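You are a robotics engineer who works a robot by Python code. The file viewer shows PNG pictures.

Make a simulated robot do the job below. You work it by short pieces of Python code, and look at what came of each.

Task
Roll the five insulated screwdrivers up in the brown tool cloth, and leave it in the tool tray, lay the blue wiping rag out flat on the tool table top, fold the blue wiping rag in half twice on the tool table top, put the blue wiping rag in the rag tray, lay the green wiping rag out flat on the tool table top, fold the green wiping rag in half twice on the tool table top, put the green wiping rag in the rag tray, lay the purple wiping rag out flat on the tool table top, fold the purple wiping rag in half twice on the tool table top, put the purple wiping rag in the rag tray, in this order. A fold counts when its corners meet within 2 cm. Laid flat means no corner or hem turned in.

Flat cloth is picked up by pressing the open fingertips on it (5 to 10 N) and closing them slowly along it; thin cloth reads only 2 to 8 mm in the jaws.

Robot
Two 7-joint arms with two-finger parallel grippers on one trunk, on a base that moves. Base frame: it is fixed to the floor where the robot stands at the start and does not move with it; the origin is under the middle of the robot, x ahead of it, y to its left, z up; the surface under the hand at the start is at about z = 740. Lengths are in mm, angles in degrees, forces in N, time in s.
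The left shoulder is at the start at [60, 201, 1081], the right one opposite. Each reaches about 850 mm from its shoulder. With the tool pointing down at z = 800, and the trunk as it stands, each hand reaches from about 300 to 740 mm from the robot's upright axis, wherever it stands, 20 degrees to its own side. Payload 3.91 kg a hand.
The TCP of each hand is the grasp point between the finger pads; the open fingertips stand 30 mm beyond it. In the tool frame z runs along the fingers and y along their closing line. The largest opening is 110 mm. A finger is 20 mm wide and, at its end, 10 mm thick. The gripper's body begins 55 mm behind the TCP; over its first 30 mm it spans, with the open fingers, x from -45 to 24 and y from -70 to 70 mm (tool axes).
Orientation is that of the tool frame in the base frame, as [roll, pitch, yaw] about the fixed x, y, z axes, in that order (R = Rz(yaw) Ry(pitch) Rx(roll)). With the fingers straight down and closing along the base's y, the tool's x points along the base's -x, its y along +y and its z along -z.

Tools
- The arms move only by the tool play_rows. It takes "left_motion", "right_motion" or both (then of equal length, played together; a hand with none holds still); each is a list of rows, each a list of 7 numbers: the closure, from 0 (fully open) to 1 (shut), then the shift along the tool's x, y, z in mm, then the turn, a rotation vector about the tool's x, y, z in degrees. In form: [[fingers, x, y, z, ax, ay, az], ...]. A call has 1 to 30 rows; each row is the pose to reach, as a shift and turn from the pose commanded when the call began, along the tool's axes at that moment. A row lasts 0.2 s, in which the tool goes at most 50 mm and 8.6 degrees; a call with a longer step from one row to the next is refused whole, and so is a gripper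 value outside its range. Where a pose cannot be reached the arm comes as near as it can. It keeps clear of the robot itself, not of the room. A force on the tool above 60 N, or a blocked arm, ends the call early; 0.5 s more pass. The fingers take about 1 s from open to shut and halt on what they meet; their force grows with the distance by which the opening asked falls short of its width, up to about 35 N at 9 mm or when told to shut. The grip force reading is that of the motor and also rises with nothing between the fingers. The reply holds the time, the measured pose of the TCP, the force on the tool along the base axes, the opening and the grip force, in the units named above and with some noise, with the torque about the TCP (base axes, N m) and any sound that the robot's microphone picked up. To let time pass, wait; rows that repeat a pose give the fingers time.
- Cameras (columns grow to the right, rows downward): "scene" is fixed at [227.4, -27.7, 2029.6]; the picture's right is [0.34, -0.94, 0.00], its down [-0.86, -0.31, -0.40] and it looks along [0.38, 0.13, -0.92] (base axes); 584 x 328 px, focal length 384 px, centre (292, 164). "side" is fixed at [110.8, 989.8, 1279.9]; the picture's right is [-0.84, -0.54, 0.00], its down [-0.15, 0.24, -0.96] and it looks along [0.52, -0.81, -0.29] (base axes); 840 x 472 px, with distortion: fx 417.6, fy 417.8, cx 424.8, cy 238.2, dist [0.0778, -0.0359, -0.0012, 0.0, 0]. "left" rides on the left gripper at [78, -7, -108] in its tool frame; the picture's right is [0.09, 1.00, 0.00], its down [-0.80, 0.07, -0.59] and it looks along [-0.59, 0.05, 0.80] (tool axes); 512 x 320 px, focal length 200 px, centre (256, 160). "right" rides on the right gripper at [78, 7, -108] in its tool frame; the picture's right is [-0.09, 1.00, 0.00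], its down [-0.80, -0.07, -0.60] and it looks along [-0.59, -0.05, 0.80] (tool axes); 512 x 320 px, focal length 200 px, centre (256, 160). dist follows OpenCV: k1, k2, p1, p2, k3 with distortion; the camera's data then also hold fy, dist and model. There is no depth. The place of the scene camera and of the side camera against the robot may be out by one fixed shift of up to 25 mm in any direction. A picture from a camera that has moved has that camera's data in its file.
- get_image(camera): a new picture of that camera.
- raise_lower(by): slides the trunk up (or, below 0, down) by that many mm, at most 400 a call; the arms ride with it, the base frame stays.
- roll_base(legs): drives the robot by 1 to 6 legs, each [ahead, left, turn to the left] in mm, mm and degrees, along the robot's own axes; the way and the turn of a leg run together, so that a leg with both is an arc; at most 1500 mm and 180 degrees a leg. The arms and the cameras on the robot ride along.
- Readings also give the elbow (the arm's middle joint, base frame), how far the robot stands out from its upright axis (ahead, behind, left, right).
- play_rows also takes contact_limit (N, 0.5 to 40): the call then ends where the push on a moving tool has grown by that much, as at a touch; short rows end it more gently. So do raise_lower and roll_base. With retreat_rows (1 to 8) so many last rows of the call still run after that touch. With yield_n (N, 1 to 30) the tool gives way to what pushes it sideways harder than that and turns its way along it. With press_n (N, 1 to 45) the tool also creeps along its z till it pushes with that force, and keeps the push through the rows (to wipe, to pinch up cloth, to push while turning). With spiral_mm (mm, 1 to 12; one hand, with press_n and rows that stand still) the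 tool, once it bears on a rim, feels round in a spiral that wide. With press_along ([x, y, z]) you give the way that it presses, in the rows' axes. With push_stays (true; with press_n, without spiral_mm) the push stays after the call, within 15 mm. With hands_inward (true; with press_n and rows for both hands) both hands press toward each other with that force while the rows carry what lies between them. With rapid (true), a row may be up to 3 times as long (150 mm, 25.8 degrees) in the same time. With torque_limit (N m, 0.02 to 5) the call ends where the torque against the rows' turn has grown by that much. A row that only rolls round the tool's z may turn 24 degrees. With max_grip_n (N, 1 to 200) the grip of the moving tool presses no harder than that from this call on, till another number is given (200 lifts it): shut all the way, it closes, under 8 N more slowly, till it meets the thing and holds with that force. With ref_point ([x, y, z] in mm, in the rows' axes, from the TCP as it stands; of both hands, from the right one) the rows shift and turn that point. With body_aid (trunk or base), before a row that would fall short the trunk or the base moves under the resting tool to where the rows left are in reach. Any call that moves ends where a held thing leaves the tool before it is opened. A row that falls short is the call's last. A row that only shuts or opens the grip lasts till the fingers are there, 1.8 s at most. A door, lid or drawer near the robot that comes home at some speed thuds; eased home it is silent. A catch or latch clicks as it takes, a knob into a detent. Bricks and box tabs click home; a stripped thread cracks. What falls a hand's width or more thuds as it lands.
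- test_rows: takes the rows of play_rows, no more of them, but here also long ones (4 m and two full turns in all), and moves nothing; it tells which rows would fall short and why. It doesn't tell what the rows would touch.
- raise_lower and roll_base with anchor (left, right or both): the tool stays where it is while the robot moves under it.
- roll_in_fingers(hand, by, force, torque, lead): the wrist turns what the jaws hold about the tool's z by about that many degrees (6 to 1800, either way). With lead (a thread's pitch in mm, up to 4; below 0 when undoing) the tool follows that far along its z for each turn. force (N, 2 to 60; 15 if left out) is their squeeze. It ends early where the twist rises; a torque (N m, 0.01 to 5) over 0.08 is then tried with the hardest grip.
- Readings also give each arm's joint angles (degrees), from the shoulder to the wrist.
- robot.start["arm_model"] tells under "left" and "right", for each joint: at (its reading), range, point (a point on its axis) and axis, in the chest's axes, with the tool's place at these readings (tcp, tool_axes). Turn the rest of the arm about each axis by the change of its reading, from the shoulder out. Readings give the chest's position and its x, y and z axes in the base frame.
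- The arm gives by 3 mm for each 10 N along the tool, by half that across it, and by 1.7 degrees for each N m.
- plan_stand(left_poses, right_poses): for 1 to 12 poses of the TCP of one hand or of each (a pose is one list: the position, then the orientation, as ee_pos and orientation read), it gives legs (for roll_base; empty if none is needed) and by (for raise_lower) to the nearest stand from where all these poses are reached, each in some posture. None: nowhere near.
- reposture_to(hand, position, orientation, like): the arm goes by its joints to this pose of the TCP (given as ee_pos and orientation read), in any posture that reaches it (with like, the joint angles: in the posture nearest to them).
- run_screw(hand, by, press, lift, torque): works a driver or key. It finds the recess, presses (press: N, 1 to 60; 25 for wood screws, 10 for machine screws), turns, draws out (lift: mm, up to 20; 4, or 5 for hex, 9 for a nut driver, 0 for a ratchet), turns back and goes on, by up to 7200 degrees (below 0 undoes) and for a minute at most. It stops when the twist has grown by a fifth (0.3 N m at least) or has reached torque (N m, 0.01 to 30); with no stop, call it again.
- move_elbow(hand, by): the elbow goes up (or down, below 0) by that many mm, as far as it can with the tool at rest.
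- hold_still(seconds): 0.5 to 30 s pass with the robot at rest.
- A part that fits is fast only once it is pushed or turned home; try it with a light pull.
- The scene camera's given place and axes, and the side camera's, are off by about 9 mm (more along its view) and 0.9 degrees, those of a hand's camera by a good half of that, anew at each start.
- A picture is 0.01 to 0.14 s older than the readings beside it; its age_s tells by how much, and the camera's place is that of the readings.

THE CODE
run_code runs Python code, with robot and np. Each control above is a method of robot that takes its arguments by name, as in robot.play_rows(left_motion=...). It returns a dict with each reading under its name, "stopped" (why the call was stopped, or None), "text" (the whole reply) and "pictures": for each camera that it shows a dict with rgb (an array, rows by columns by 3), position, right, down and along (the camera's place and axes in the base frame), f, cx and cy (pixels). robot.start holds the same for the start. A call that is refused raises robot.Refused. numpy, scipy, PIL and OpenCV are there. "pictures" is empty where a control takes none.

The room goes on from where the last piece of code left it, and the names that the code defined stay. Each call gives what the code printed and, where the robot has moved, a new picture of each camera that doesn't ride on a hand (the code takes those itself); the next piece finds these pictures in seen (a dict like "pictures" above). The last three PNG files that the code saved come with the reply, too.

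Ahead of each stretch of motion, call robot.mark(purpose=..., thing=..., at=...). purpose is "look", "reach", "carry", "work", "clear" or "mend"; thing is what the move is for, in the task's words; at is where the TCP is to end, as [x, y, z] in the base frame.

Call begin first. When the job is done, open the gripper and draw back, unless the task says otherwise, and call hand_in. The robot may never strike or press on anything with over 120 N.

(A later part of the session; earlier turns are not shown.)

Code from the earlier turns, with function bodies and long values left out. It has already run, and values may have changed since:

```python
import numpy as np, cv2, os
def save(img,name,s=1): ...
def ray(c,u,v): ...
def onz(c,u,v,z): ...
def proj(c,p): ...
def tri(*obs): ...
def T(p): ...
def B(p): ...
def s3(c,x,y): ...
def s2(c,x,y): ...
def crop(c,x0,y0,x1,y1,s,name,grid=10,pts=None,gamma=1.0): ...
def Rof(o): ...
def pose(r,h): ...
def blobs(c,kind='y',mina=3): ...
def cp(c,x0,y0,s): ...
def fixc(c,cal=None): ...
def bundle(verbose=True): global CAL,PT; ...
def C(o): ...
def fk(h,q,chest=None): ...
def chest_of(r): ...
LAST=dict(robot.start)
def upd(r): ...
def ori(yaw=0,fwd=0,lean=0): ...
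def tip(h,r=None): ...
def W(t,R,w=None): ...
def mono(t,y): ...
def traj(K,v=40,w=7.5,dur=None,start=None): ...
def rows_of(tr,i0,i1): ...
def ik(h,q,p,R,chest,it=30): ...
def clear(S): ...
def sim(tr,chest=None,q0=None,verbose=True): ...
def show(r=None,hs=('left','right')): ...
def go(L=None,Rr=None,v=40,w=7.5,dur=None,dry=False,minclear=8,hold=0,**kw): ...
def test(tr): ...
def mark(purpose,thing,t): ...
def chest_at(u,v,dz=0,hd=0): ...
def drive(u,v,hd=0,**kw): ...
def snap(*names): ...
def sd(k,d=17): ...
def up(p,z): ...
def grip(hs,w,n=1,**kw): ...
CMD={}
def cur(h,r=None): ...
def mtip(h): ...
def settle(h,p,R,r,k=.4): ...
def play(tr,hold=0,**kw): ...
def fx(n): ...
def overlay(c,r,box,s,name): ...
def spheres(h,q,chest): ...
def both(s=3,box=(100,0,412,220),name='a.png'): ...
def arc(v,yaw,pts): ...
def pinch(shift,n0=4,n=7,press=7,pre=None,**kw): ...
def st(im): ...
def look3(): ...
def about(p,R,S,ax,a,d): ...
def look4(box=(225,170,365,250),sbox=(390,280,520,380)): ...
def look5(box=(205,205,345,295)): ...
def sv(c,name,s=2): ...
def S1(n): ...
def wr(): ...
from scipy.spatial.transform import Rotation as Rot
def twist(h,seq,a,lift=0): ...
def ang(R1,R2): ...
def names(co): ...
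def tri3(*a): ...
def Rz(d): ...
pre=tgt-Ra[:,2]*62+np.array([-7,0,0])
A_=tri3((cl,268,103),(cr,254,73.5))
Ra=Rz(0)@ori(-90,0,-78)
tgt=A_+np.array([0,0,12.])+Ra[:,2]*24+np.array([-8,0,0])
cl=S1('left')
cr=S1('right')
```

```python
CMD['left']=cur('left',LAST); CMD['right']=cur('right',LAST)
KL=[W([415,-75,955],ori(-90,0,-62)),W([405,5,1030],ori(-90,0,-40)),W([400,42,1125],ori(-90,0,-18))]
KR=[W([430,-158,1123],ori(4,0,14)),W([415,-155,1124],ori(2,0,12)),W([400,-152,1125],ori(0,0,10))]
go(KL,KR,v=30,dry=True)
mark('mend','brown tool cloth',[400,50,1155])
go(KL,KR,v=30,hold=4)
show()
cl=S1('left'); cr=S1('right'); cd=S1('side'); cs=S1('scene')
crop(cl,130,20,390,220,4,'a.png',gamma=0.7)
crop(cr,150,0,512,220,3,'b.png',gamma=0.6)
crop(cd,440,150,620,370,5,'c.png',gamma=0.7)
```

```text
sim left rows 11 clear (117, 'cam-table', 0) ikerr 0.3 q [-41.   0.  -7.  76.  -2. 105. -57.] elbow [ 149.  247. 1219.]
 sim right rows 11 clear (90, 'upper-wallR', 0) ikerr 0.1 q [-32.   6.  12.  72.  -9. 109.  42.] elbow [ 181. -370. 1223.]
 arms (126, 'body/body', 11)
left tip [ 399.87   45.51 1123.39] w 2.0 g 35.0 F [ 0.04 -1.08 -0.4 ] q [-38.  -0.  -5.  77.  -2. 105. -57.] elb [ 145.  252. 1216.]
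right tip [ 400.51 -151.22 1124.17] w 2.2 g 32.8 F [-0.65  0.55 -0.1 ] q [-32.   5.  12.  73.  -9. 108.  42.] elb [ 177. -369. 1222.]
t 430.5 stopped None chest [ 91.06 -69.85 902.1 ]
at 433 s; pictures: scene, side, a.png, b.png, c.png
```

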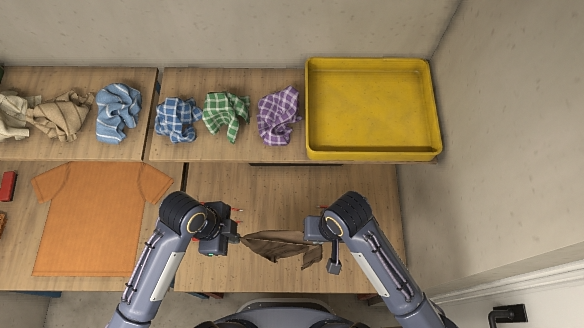

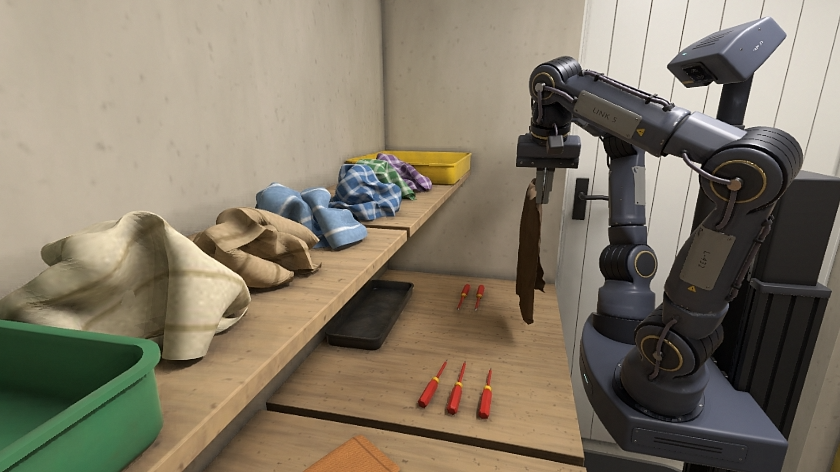

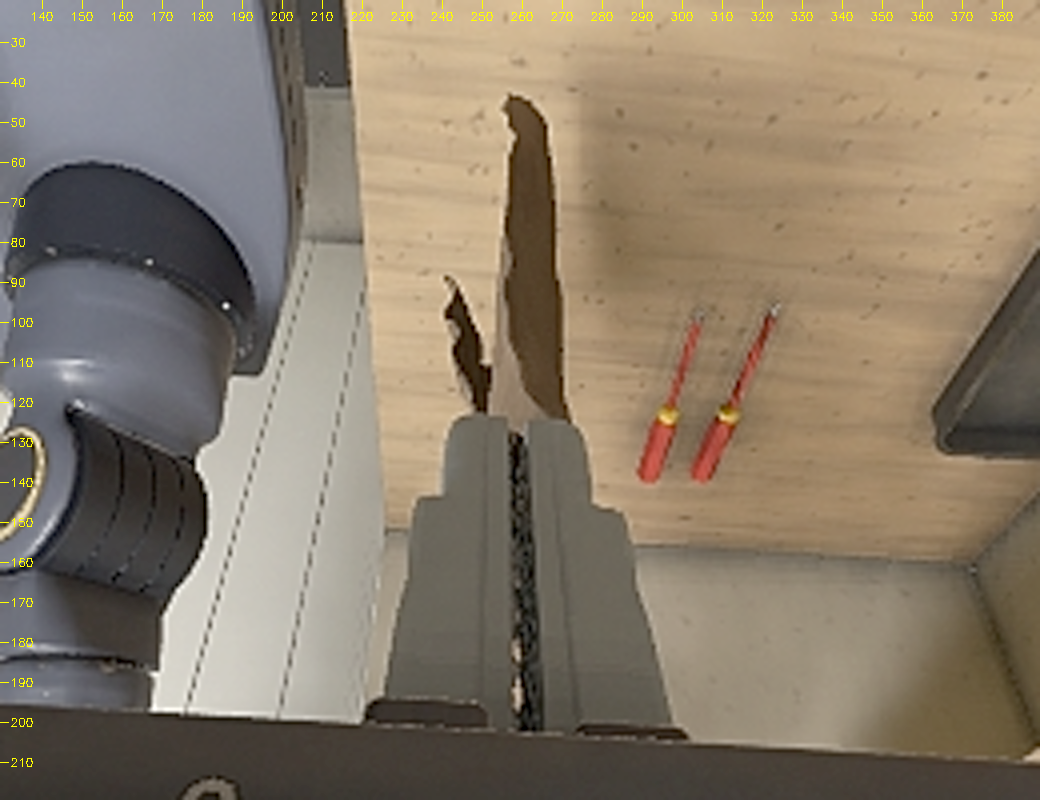

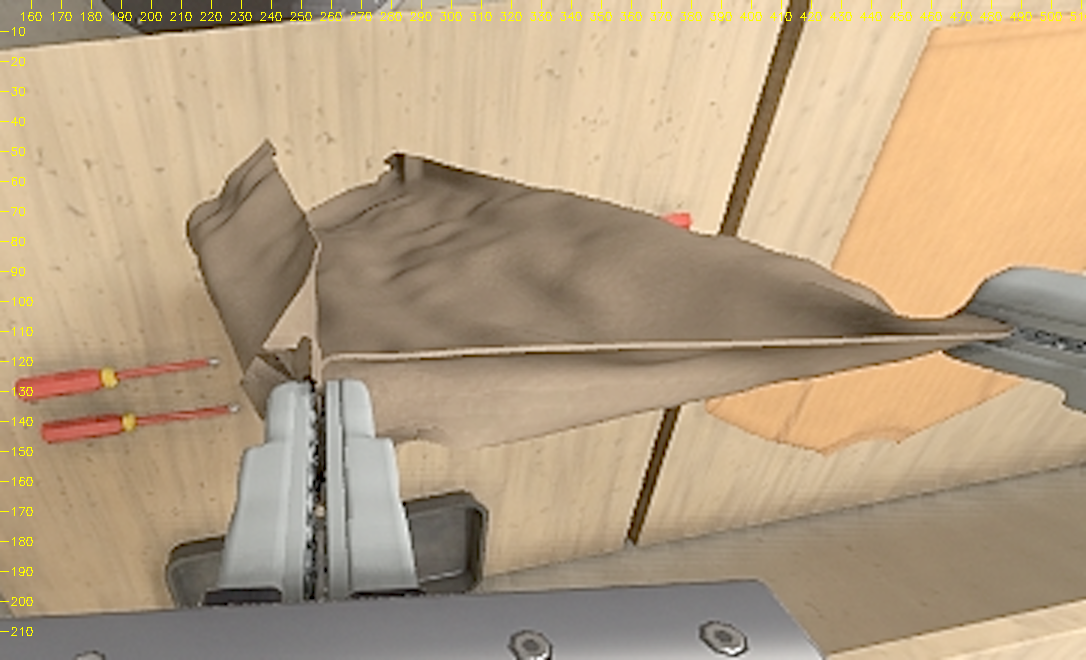

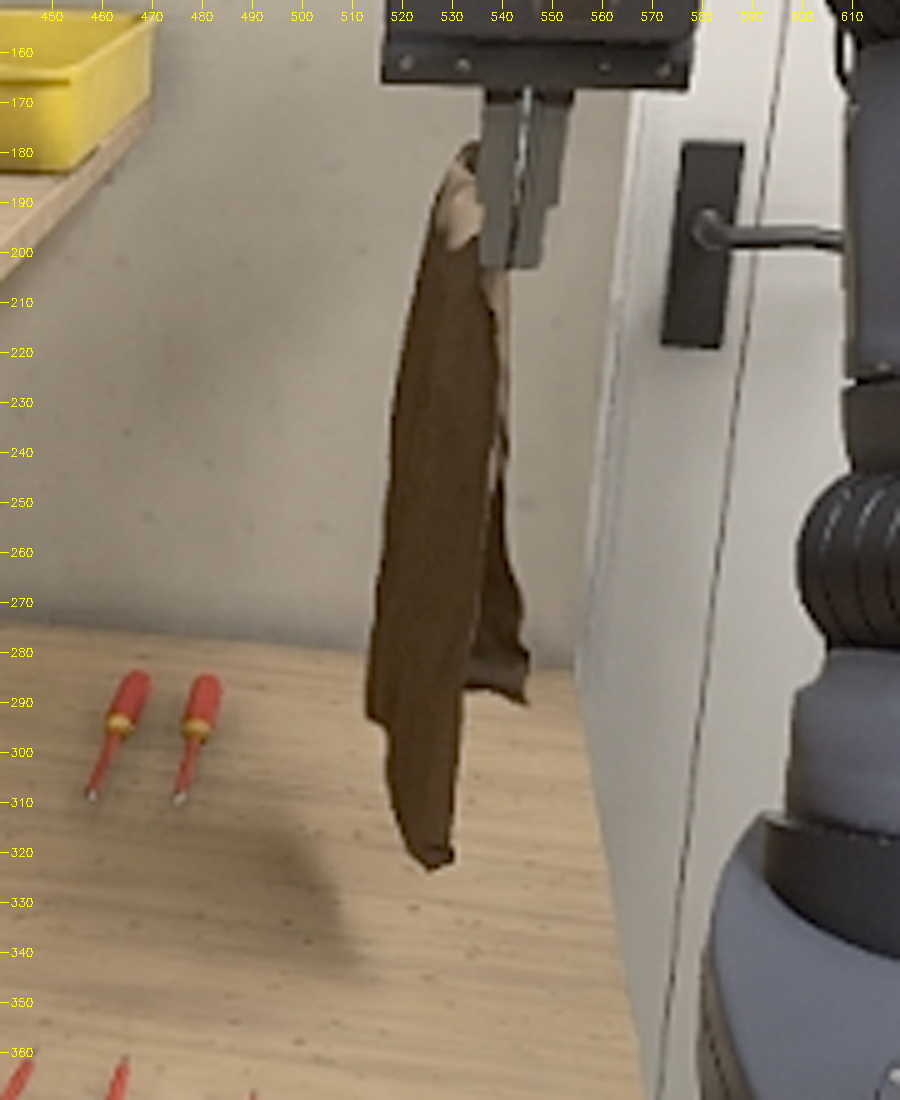

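```python
CMD['left']=cur('left',LAST); CMD['right']=cur('right',LAST)
KL=[W([410,20,1170],ori(-90,0,-22)),W([420,-10,1200],ori(-90,0,-28))]
KR=[W([410,-140,1085],ori(10,0,30)),W([420,-60,1025],ori(20,0,55))]
go(KL,KR,v=30,dry=True)
mark('mend','brown tool cloth',[420,-85,1042])
go(KL,KR,v=30)
grip(['right'],30,2)
KR=[W([420,-110,1010],ori(40,0,60),30),W([425,-150,950],ori(90,0,70),30)]
go(None,KR,v=22,dry=True)
go(None,KR,v=22,hold=5)
show()
cl=S1('left'); cr=S1('right'); cd=S1('side'); cs=S1('scene')
crop(cl,130,20,390,220,4,'a.png',gamma=0.7)
crop(cr,130,0,390,220,4,'b.png',gamma=0.6)
crop(cd,440,130,620,370,5,'c.png',gamma=0.7)
```

```text
sim left rows 8 clear (163, 'upper-table', 0) ikerr 0.3 q [-39.  10.  -3.  56.   8. 110. -51.] elbow [ 192.  212. 1227.]
 sim right rows 8 clear (96, 'fore-wallR', 5) ikerr 0.0 q [-21.  -1.   0. 110.  37.  62. -13.] elbow [ 146. -390. 1218.]
 arms (129, 'body/body', 0)
 sim right rows 12 clear (51, 'fore-wallR', 11) ikerr 0.3 q [  -7.    4.  -19.  122.   52.   76. -125.] elbow [ 177. -384. 1219.]
 arms (166, 'body/body', 0)
left tip [ 420.19  -13.63 1199.91] w 2.0 g 34.5 F [ 0.09 -0.03  0.2 ] q [-39.  10.  -2.  56.   7. 110. -51.] elb [ 192.  213. 1227.]
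right tip [ 424.71 -150.97  951.44] w 30.3 g 0.1 F [ 0.09 -0.03 -0.4 ] q [  -7.    4.  -18.  122.   52.   75. -124.] elb [ 174. -386. 1220.]
t 445.2 stopped None chest [ 91.12 -69.98 902.1 ]
at 448 s; pictures: scene, side, a.png, b.png, c.png
```

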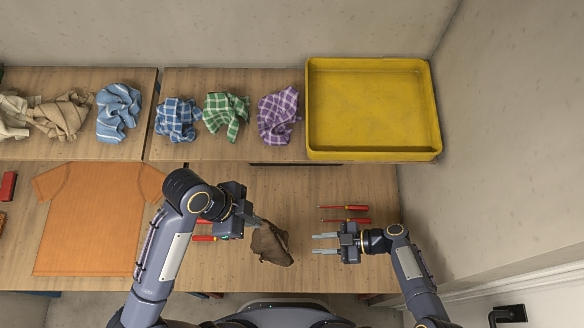

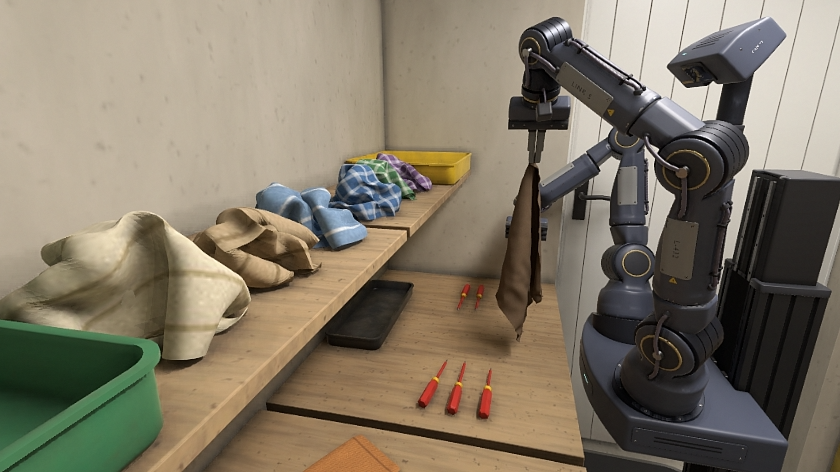

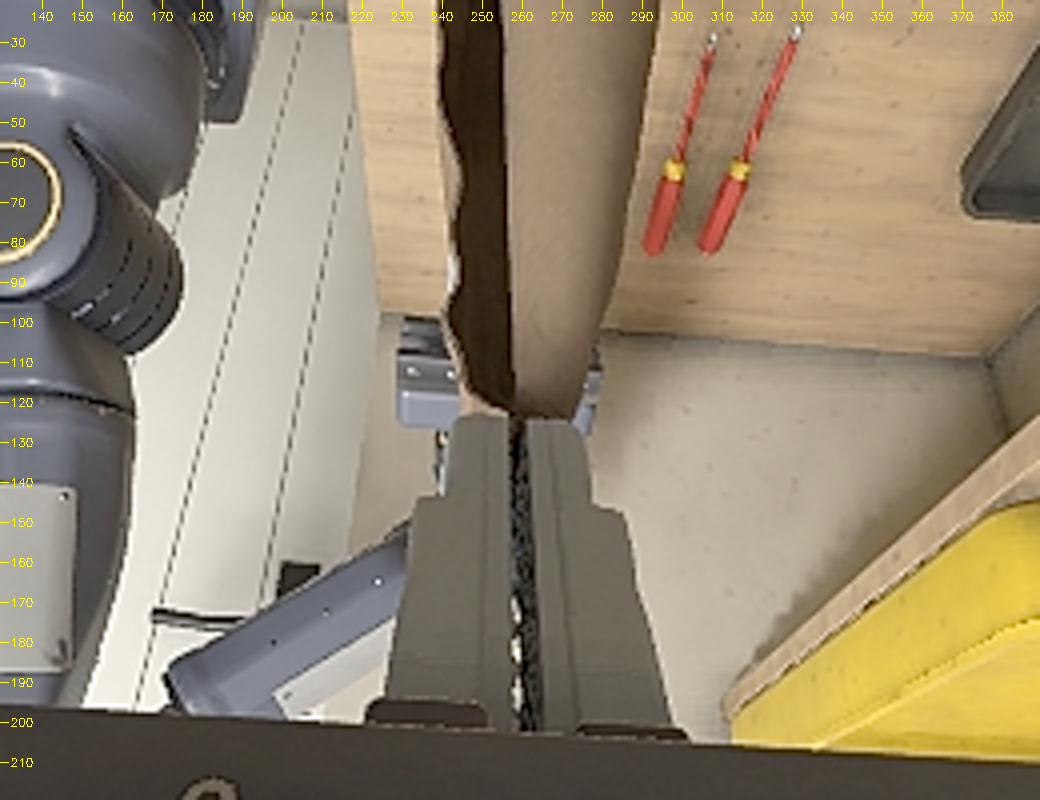

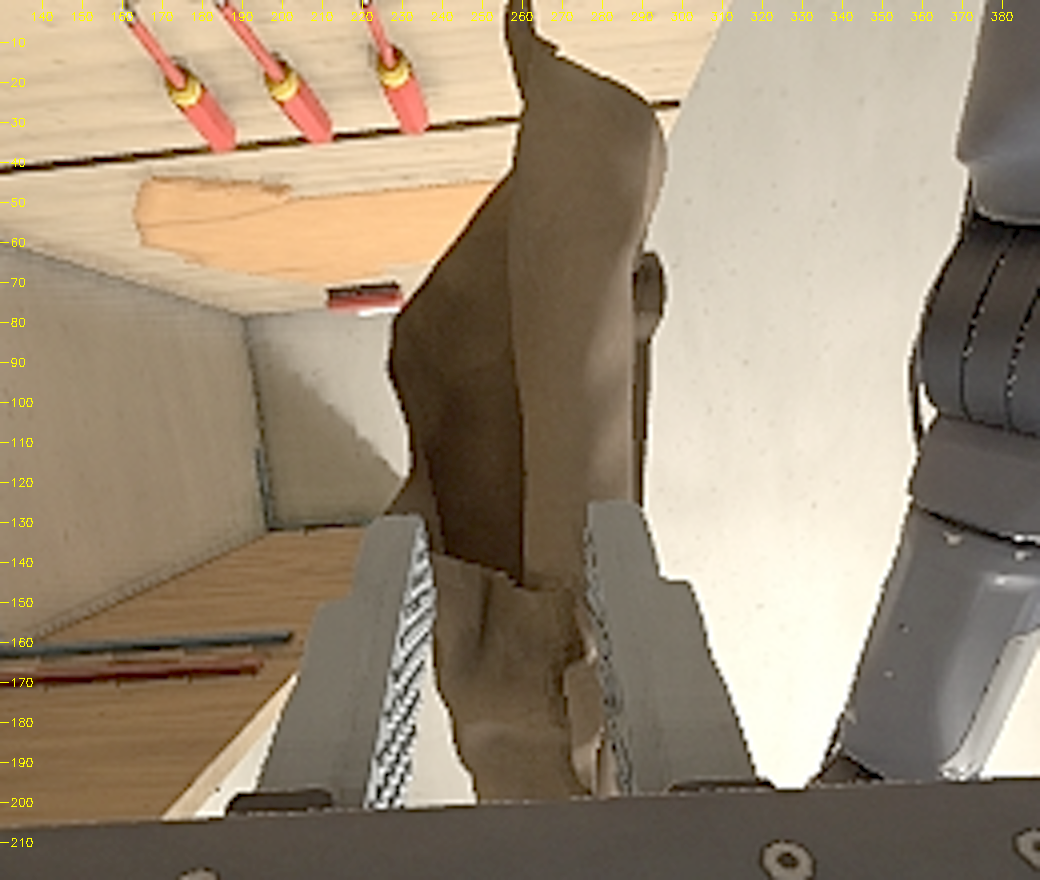

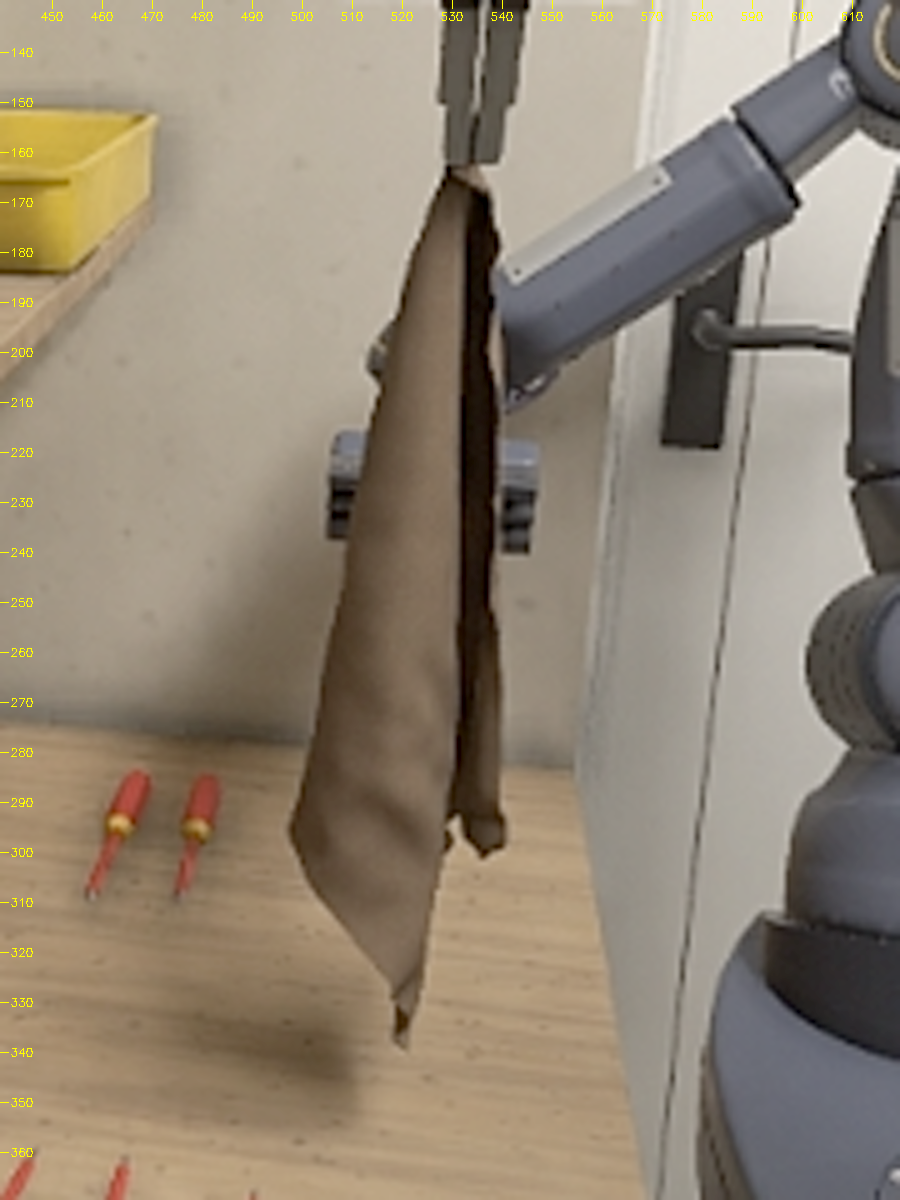

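```python
print(tri3((cr,273,147),(cs,277,245)) if False else '')
KL=[W([420,-10,1200],Rz(70)@ori(-90,0,-22))]
Rb=Rz(-15)@ori(90,0,78)
KR=[W([415,-140,945],Rb,34)]
go(KL,KR,v=22,w=6,dry=True)
mark('mend','brown tool cloth',[407,-168,951])
go(KL,KR,v=22,w=6,hold=8)
show()
cl=S1('left'); cr=S1('right'); cd=S1('side'); cs=S1('scene')
crop(cl,130,0,390,200,4,'a.png',gamma=0.7)
crop(cr,170,60,350,210,7,'b.png',gamma=0.6)
crop(cs,225,195,345,280,9,'c.png',gamma=0.7)
```

```text
sim left rows 13 clear (163, 'upper-table', 0) ikerr 0.2 q [-57.   8.  -1.  61. -25. 107.  24.] elbow [ 175.  208. 1229.]
 sim right rows 13 clear (50, 'fore-wallR', 0) ikerr 0.2 q [  -5.   -2.  -20.  137.   68.   66. -135.] elbow [ 140. -389. 1218.]
 arms (271, 'upper/upper', 13)
left tip [ 419.92  -12.52 1198.78] w 2.0 g 35.4 F [0.1  0.28 0.4 ] q [-56.   8.   1.  61. -25. 107.  24.] elb [ 175.  207. 1230.]
right tip [ 414.24 -141.76  945.56] w 33.5 g 0.1 F [ 0.33  0.63 -0.8 ] q [  -5.   -2.  -20.  137.   68.   66. -135.] elb [ 141. -385. 1218.]
t 452.6 stopped None chest [ 90.99 -70.04 902.1 ]
at 453 s; pictures: scene, side, a.png, b.png, c.png
```

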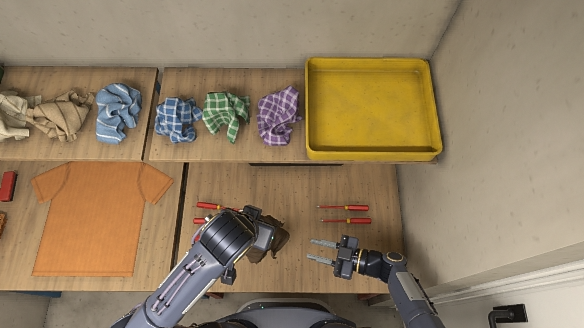

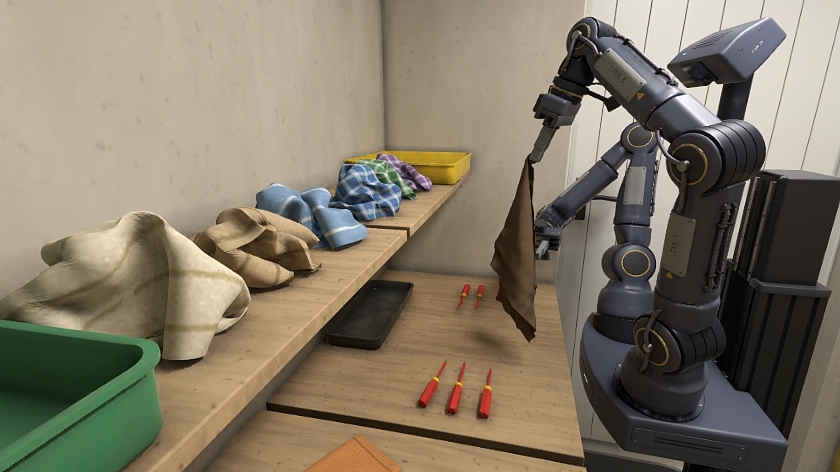

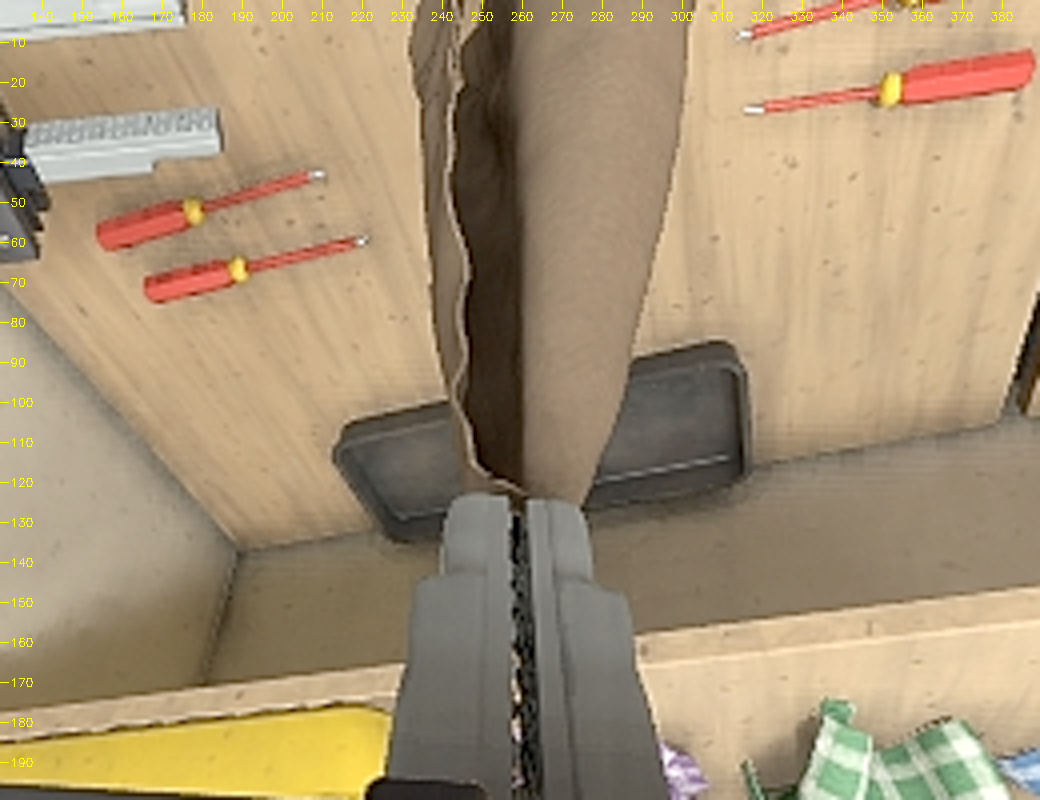

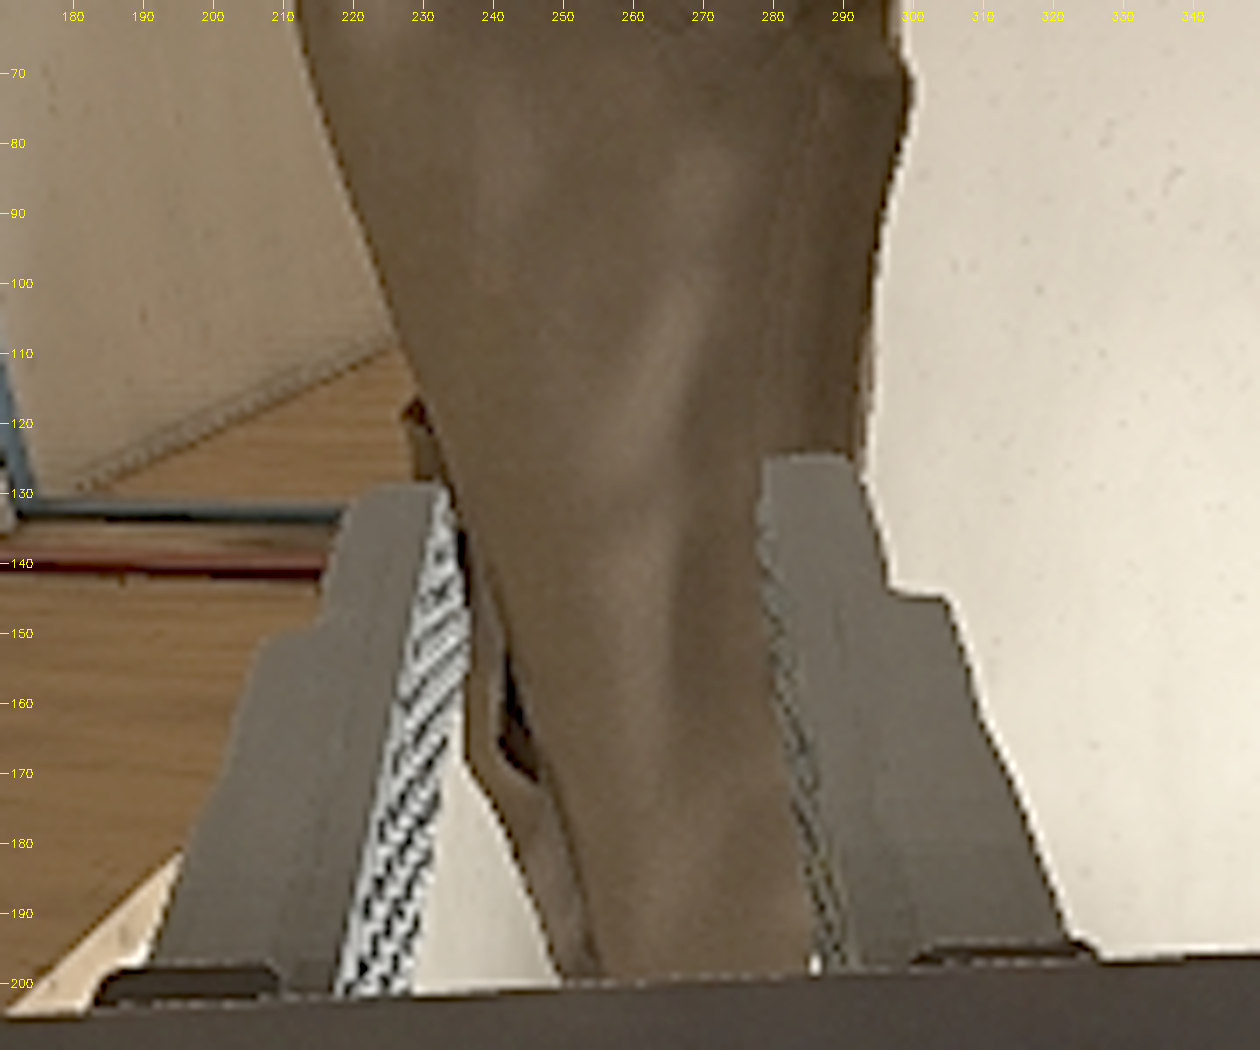

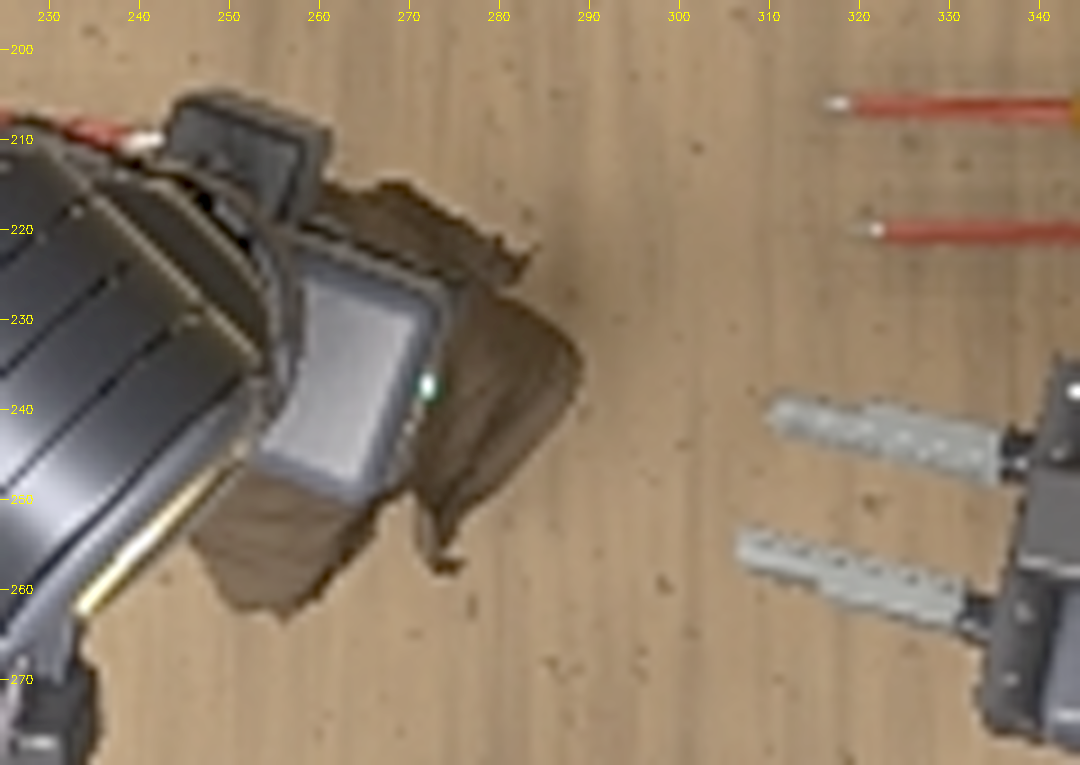

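```python
for z in (930,950,970): print(z,T(onz(cs,283,222.5,z)),T(onz(cs,268,215,z)),T(onz(cs,289,235,z-80)))
print(tri3((cs,283,223),(cr,243,168)),tri((cs,283,223),(cr,243,168))[1])
print(tri3((cs,268,215),(cr,229,117)),tri((cs,268,215),(cr,229,117))[1])
D_=T(onz(cs,283,222.5,955))
Rb=Rz(8)@ori(90,0,78)
KR=[W([D_[0]+18,D_[1]-65,945],Rb,34)]
go(None,KR,v=22,w=6,dry=True)
mark('mend','brown tool cloth',KR[0][0])
go(None,KR,v=22,w=6,hold=2)
show()
cl=S1('left'); cr=S1('right'); cd=S1('side'); cs=S1('scene')
crop(cr,170,60,350,210,7,'b.png',gamma=0.6)
crop(cs,245,195,345,270,11,'c.png',gamma=0.7)
```

```text
930 [490.34 -64.55 930.  ] [512.71 -19.42 930.  ] [471.38 -82.14 850.  ]
950 [485.14 -65.03 950.  ] [507.1  -20.72 950.  ] [466.85 -82.3  870.  ]
970 [479.94 -65.51 970.  ] [501.5  -22.01 970.  ] [462.32 -82.45 890.  ]
[ 463.99  -64.84 1012.88] [3.7, 3.7]
[498.81 -18.19 956.91] [6.9, 6.9]
 sim right rows 6 clear (47, 'upper-wallR', 5) ikerr 0.3 q [  -5.   25.  -17.  104.   60.   87. -130.] elbow [ 294. -363. 1194.]
 arms (246, 'body/upper', 6)
left tip [ 420.24  -12.53 1198.68] w 2.0 g 34.6 F [ 0.09 -0.35  0.  ] q [-56.   8.   1.  61. -25. 107.  24.] elb [ 175.  207. 1230.]
right tip [ 502.22 -131.37  945.16] w 33.5 g 0.1 F [-0.28  0.1   0.3 ] q [  -5.   25.  -16.  103.   59.   87. -130.] elb [ 295. -364. 1194.]
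t 454.9 stopped None chest [ 91.21 -70.02 902.1 ]
at 457 s; pictures: scene, side, b.png, c.png
```

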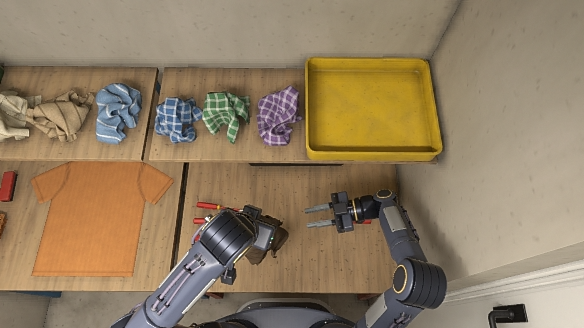

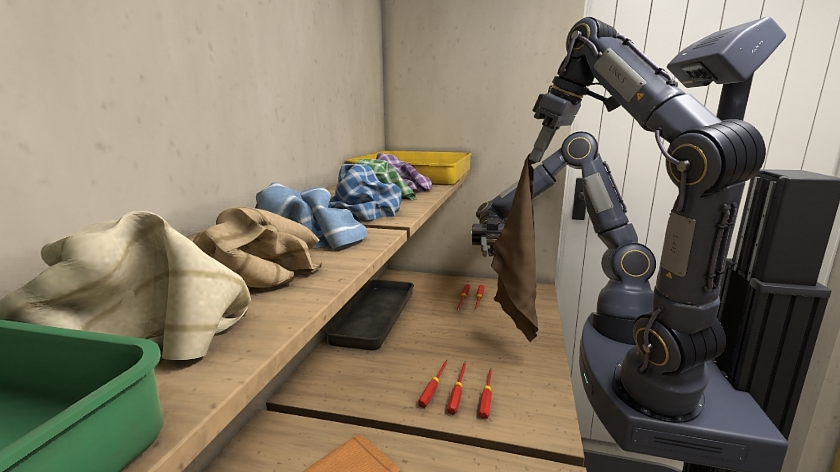

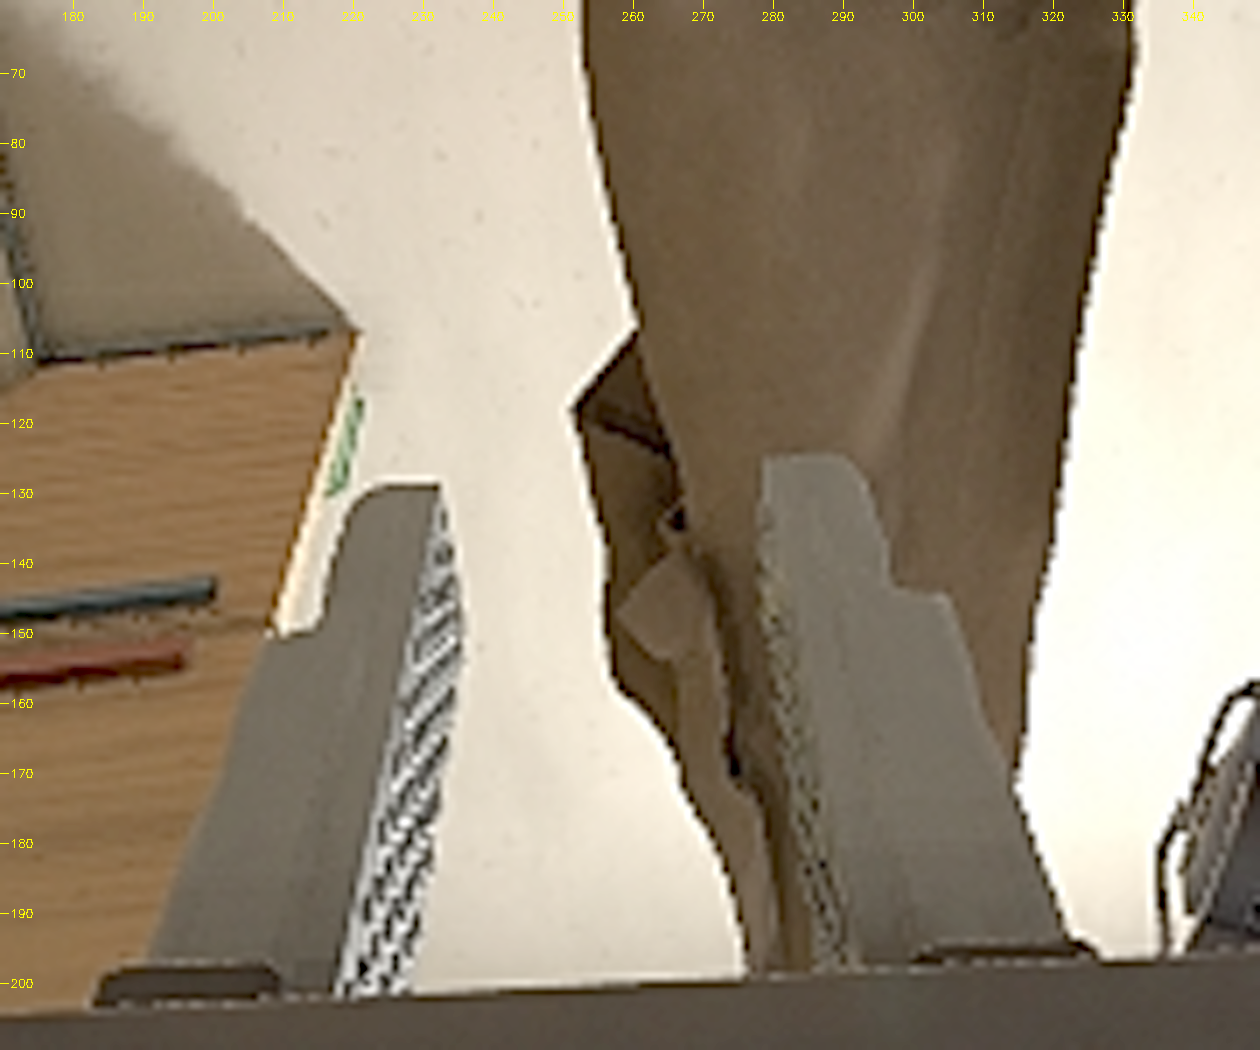

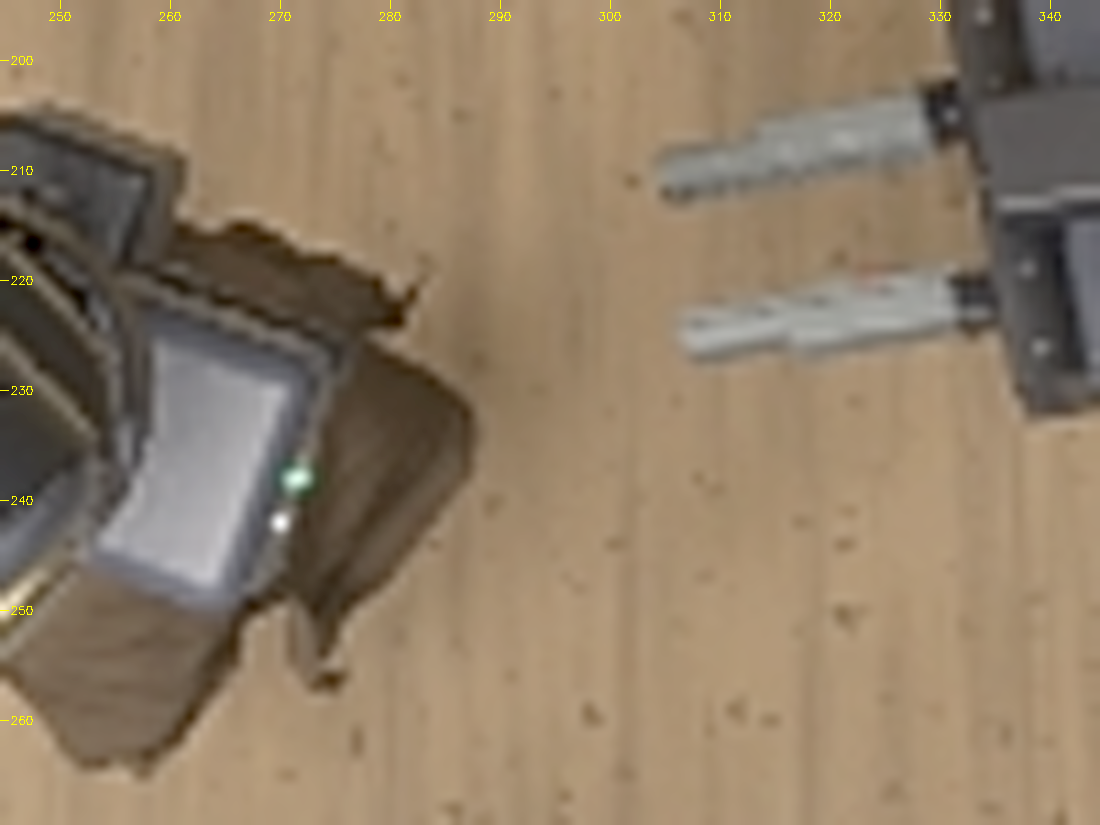

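```python
ims=[S1('right') for i in range(3)]
cr=dict(ims[0]); cr['rgb']=np.mean([i['rgb'].astype(float) for i in ims],0).astype(np.uint8)
cs=S1('scene')
crop(cr,235,100,295,185,13,'a.png',gamma=0.45)
for pa,pb in [((258,147),(282.5,220.5)),((271,139),(281,224)),((266,133),(281,224)),((251,118),(267,215))]:
    print(pa,tri3((cr,*pa),(cs,*pb)),tri((cr,*pa),(cs,*pb))[1])
crop(cs,255,205,300,240,22,'c.png',gamma=0.6)
```

```text
(258, 147) [489.88 -64.1  976.24] [5.6, 5.6]
(271, 139) [477.12 -59.78 971.01] [1.8, 1.8]
(266, 133) [480.88 -59.44 962.83] [3.4, 3.4]
(251, 118) [501.02 -18.26 954.65] [4.6, 4.6]
at 457 s; pictures: a.png, c.png
```

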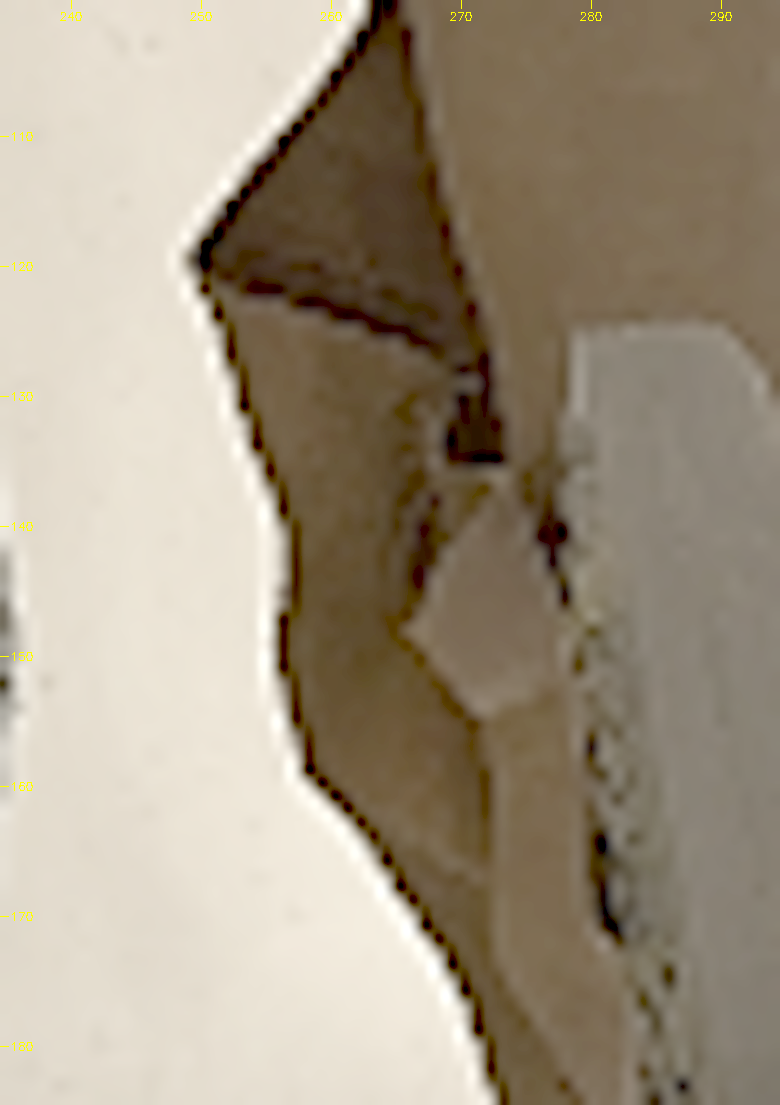

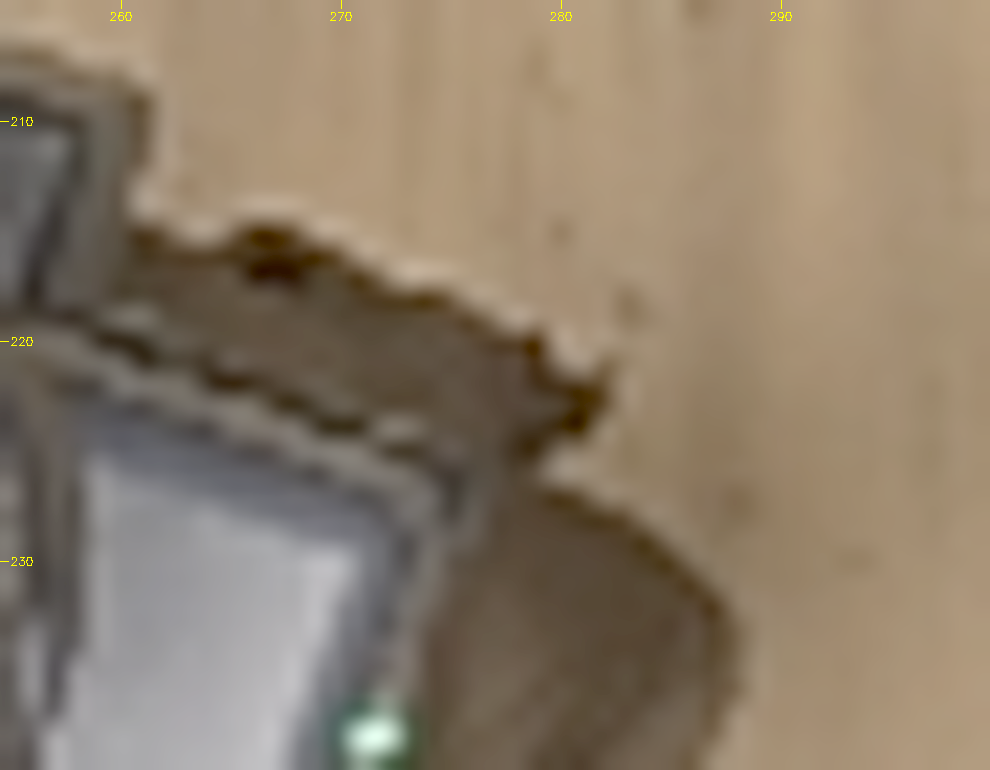

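```python
D_=np.array([481,-60,969.])
Rb=Rz(5)@ori(90,0,80)
tgt=D_+Rb[:,2]*26+np.array([6,0,6.])
mark('mend','brown tool cloth',tgt-Rb[:,2]*30)
go(None,[W(tgt-Rb[:,2]*40,Rb,32),W(tgt,Rb,32)],v=[18,8],hold=2)
cr=S1('right'); cs=S1('scene')
crop(cr,190,80,330,210,7,'a.png',gamma=0.5)
crop(cs,255,200,310,245,18,'c.png',gamma=0.6)
show()
```

```text
left tip [ 420.21  -12.3  1198.68] w 2.0 g 34.5 F [-0.08 -0.82 -0.2 ] q [-56.   8.   1.  61. -25. 107.  24.] elb [ 175.  207. 1230.]
right tip [484.63 -33.12 971.44] w 32.4 g 0.0 F [-0.39 -0.5   0.4 ] q [ -16.   22.  -12.  110.   70.   73. -128.] elb [ 277. -344. 1207.]
t 459.4 stopped None chest [ 91.24 -69.92 902.  ]
at 461 s; pictures: scene, side, a.png, c.png
```

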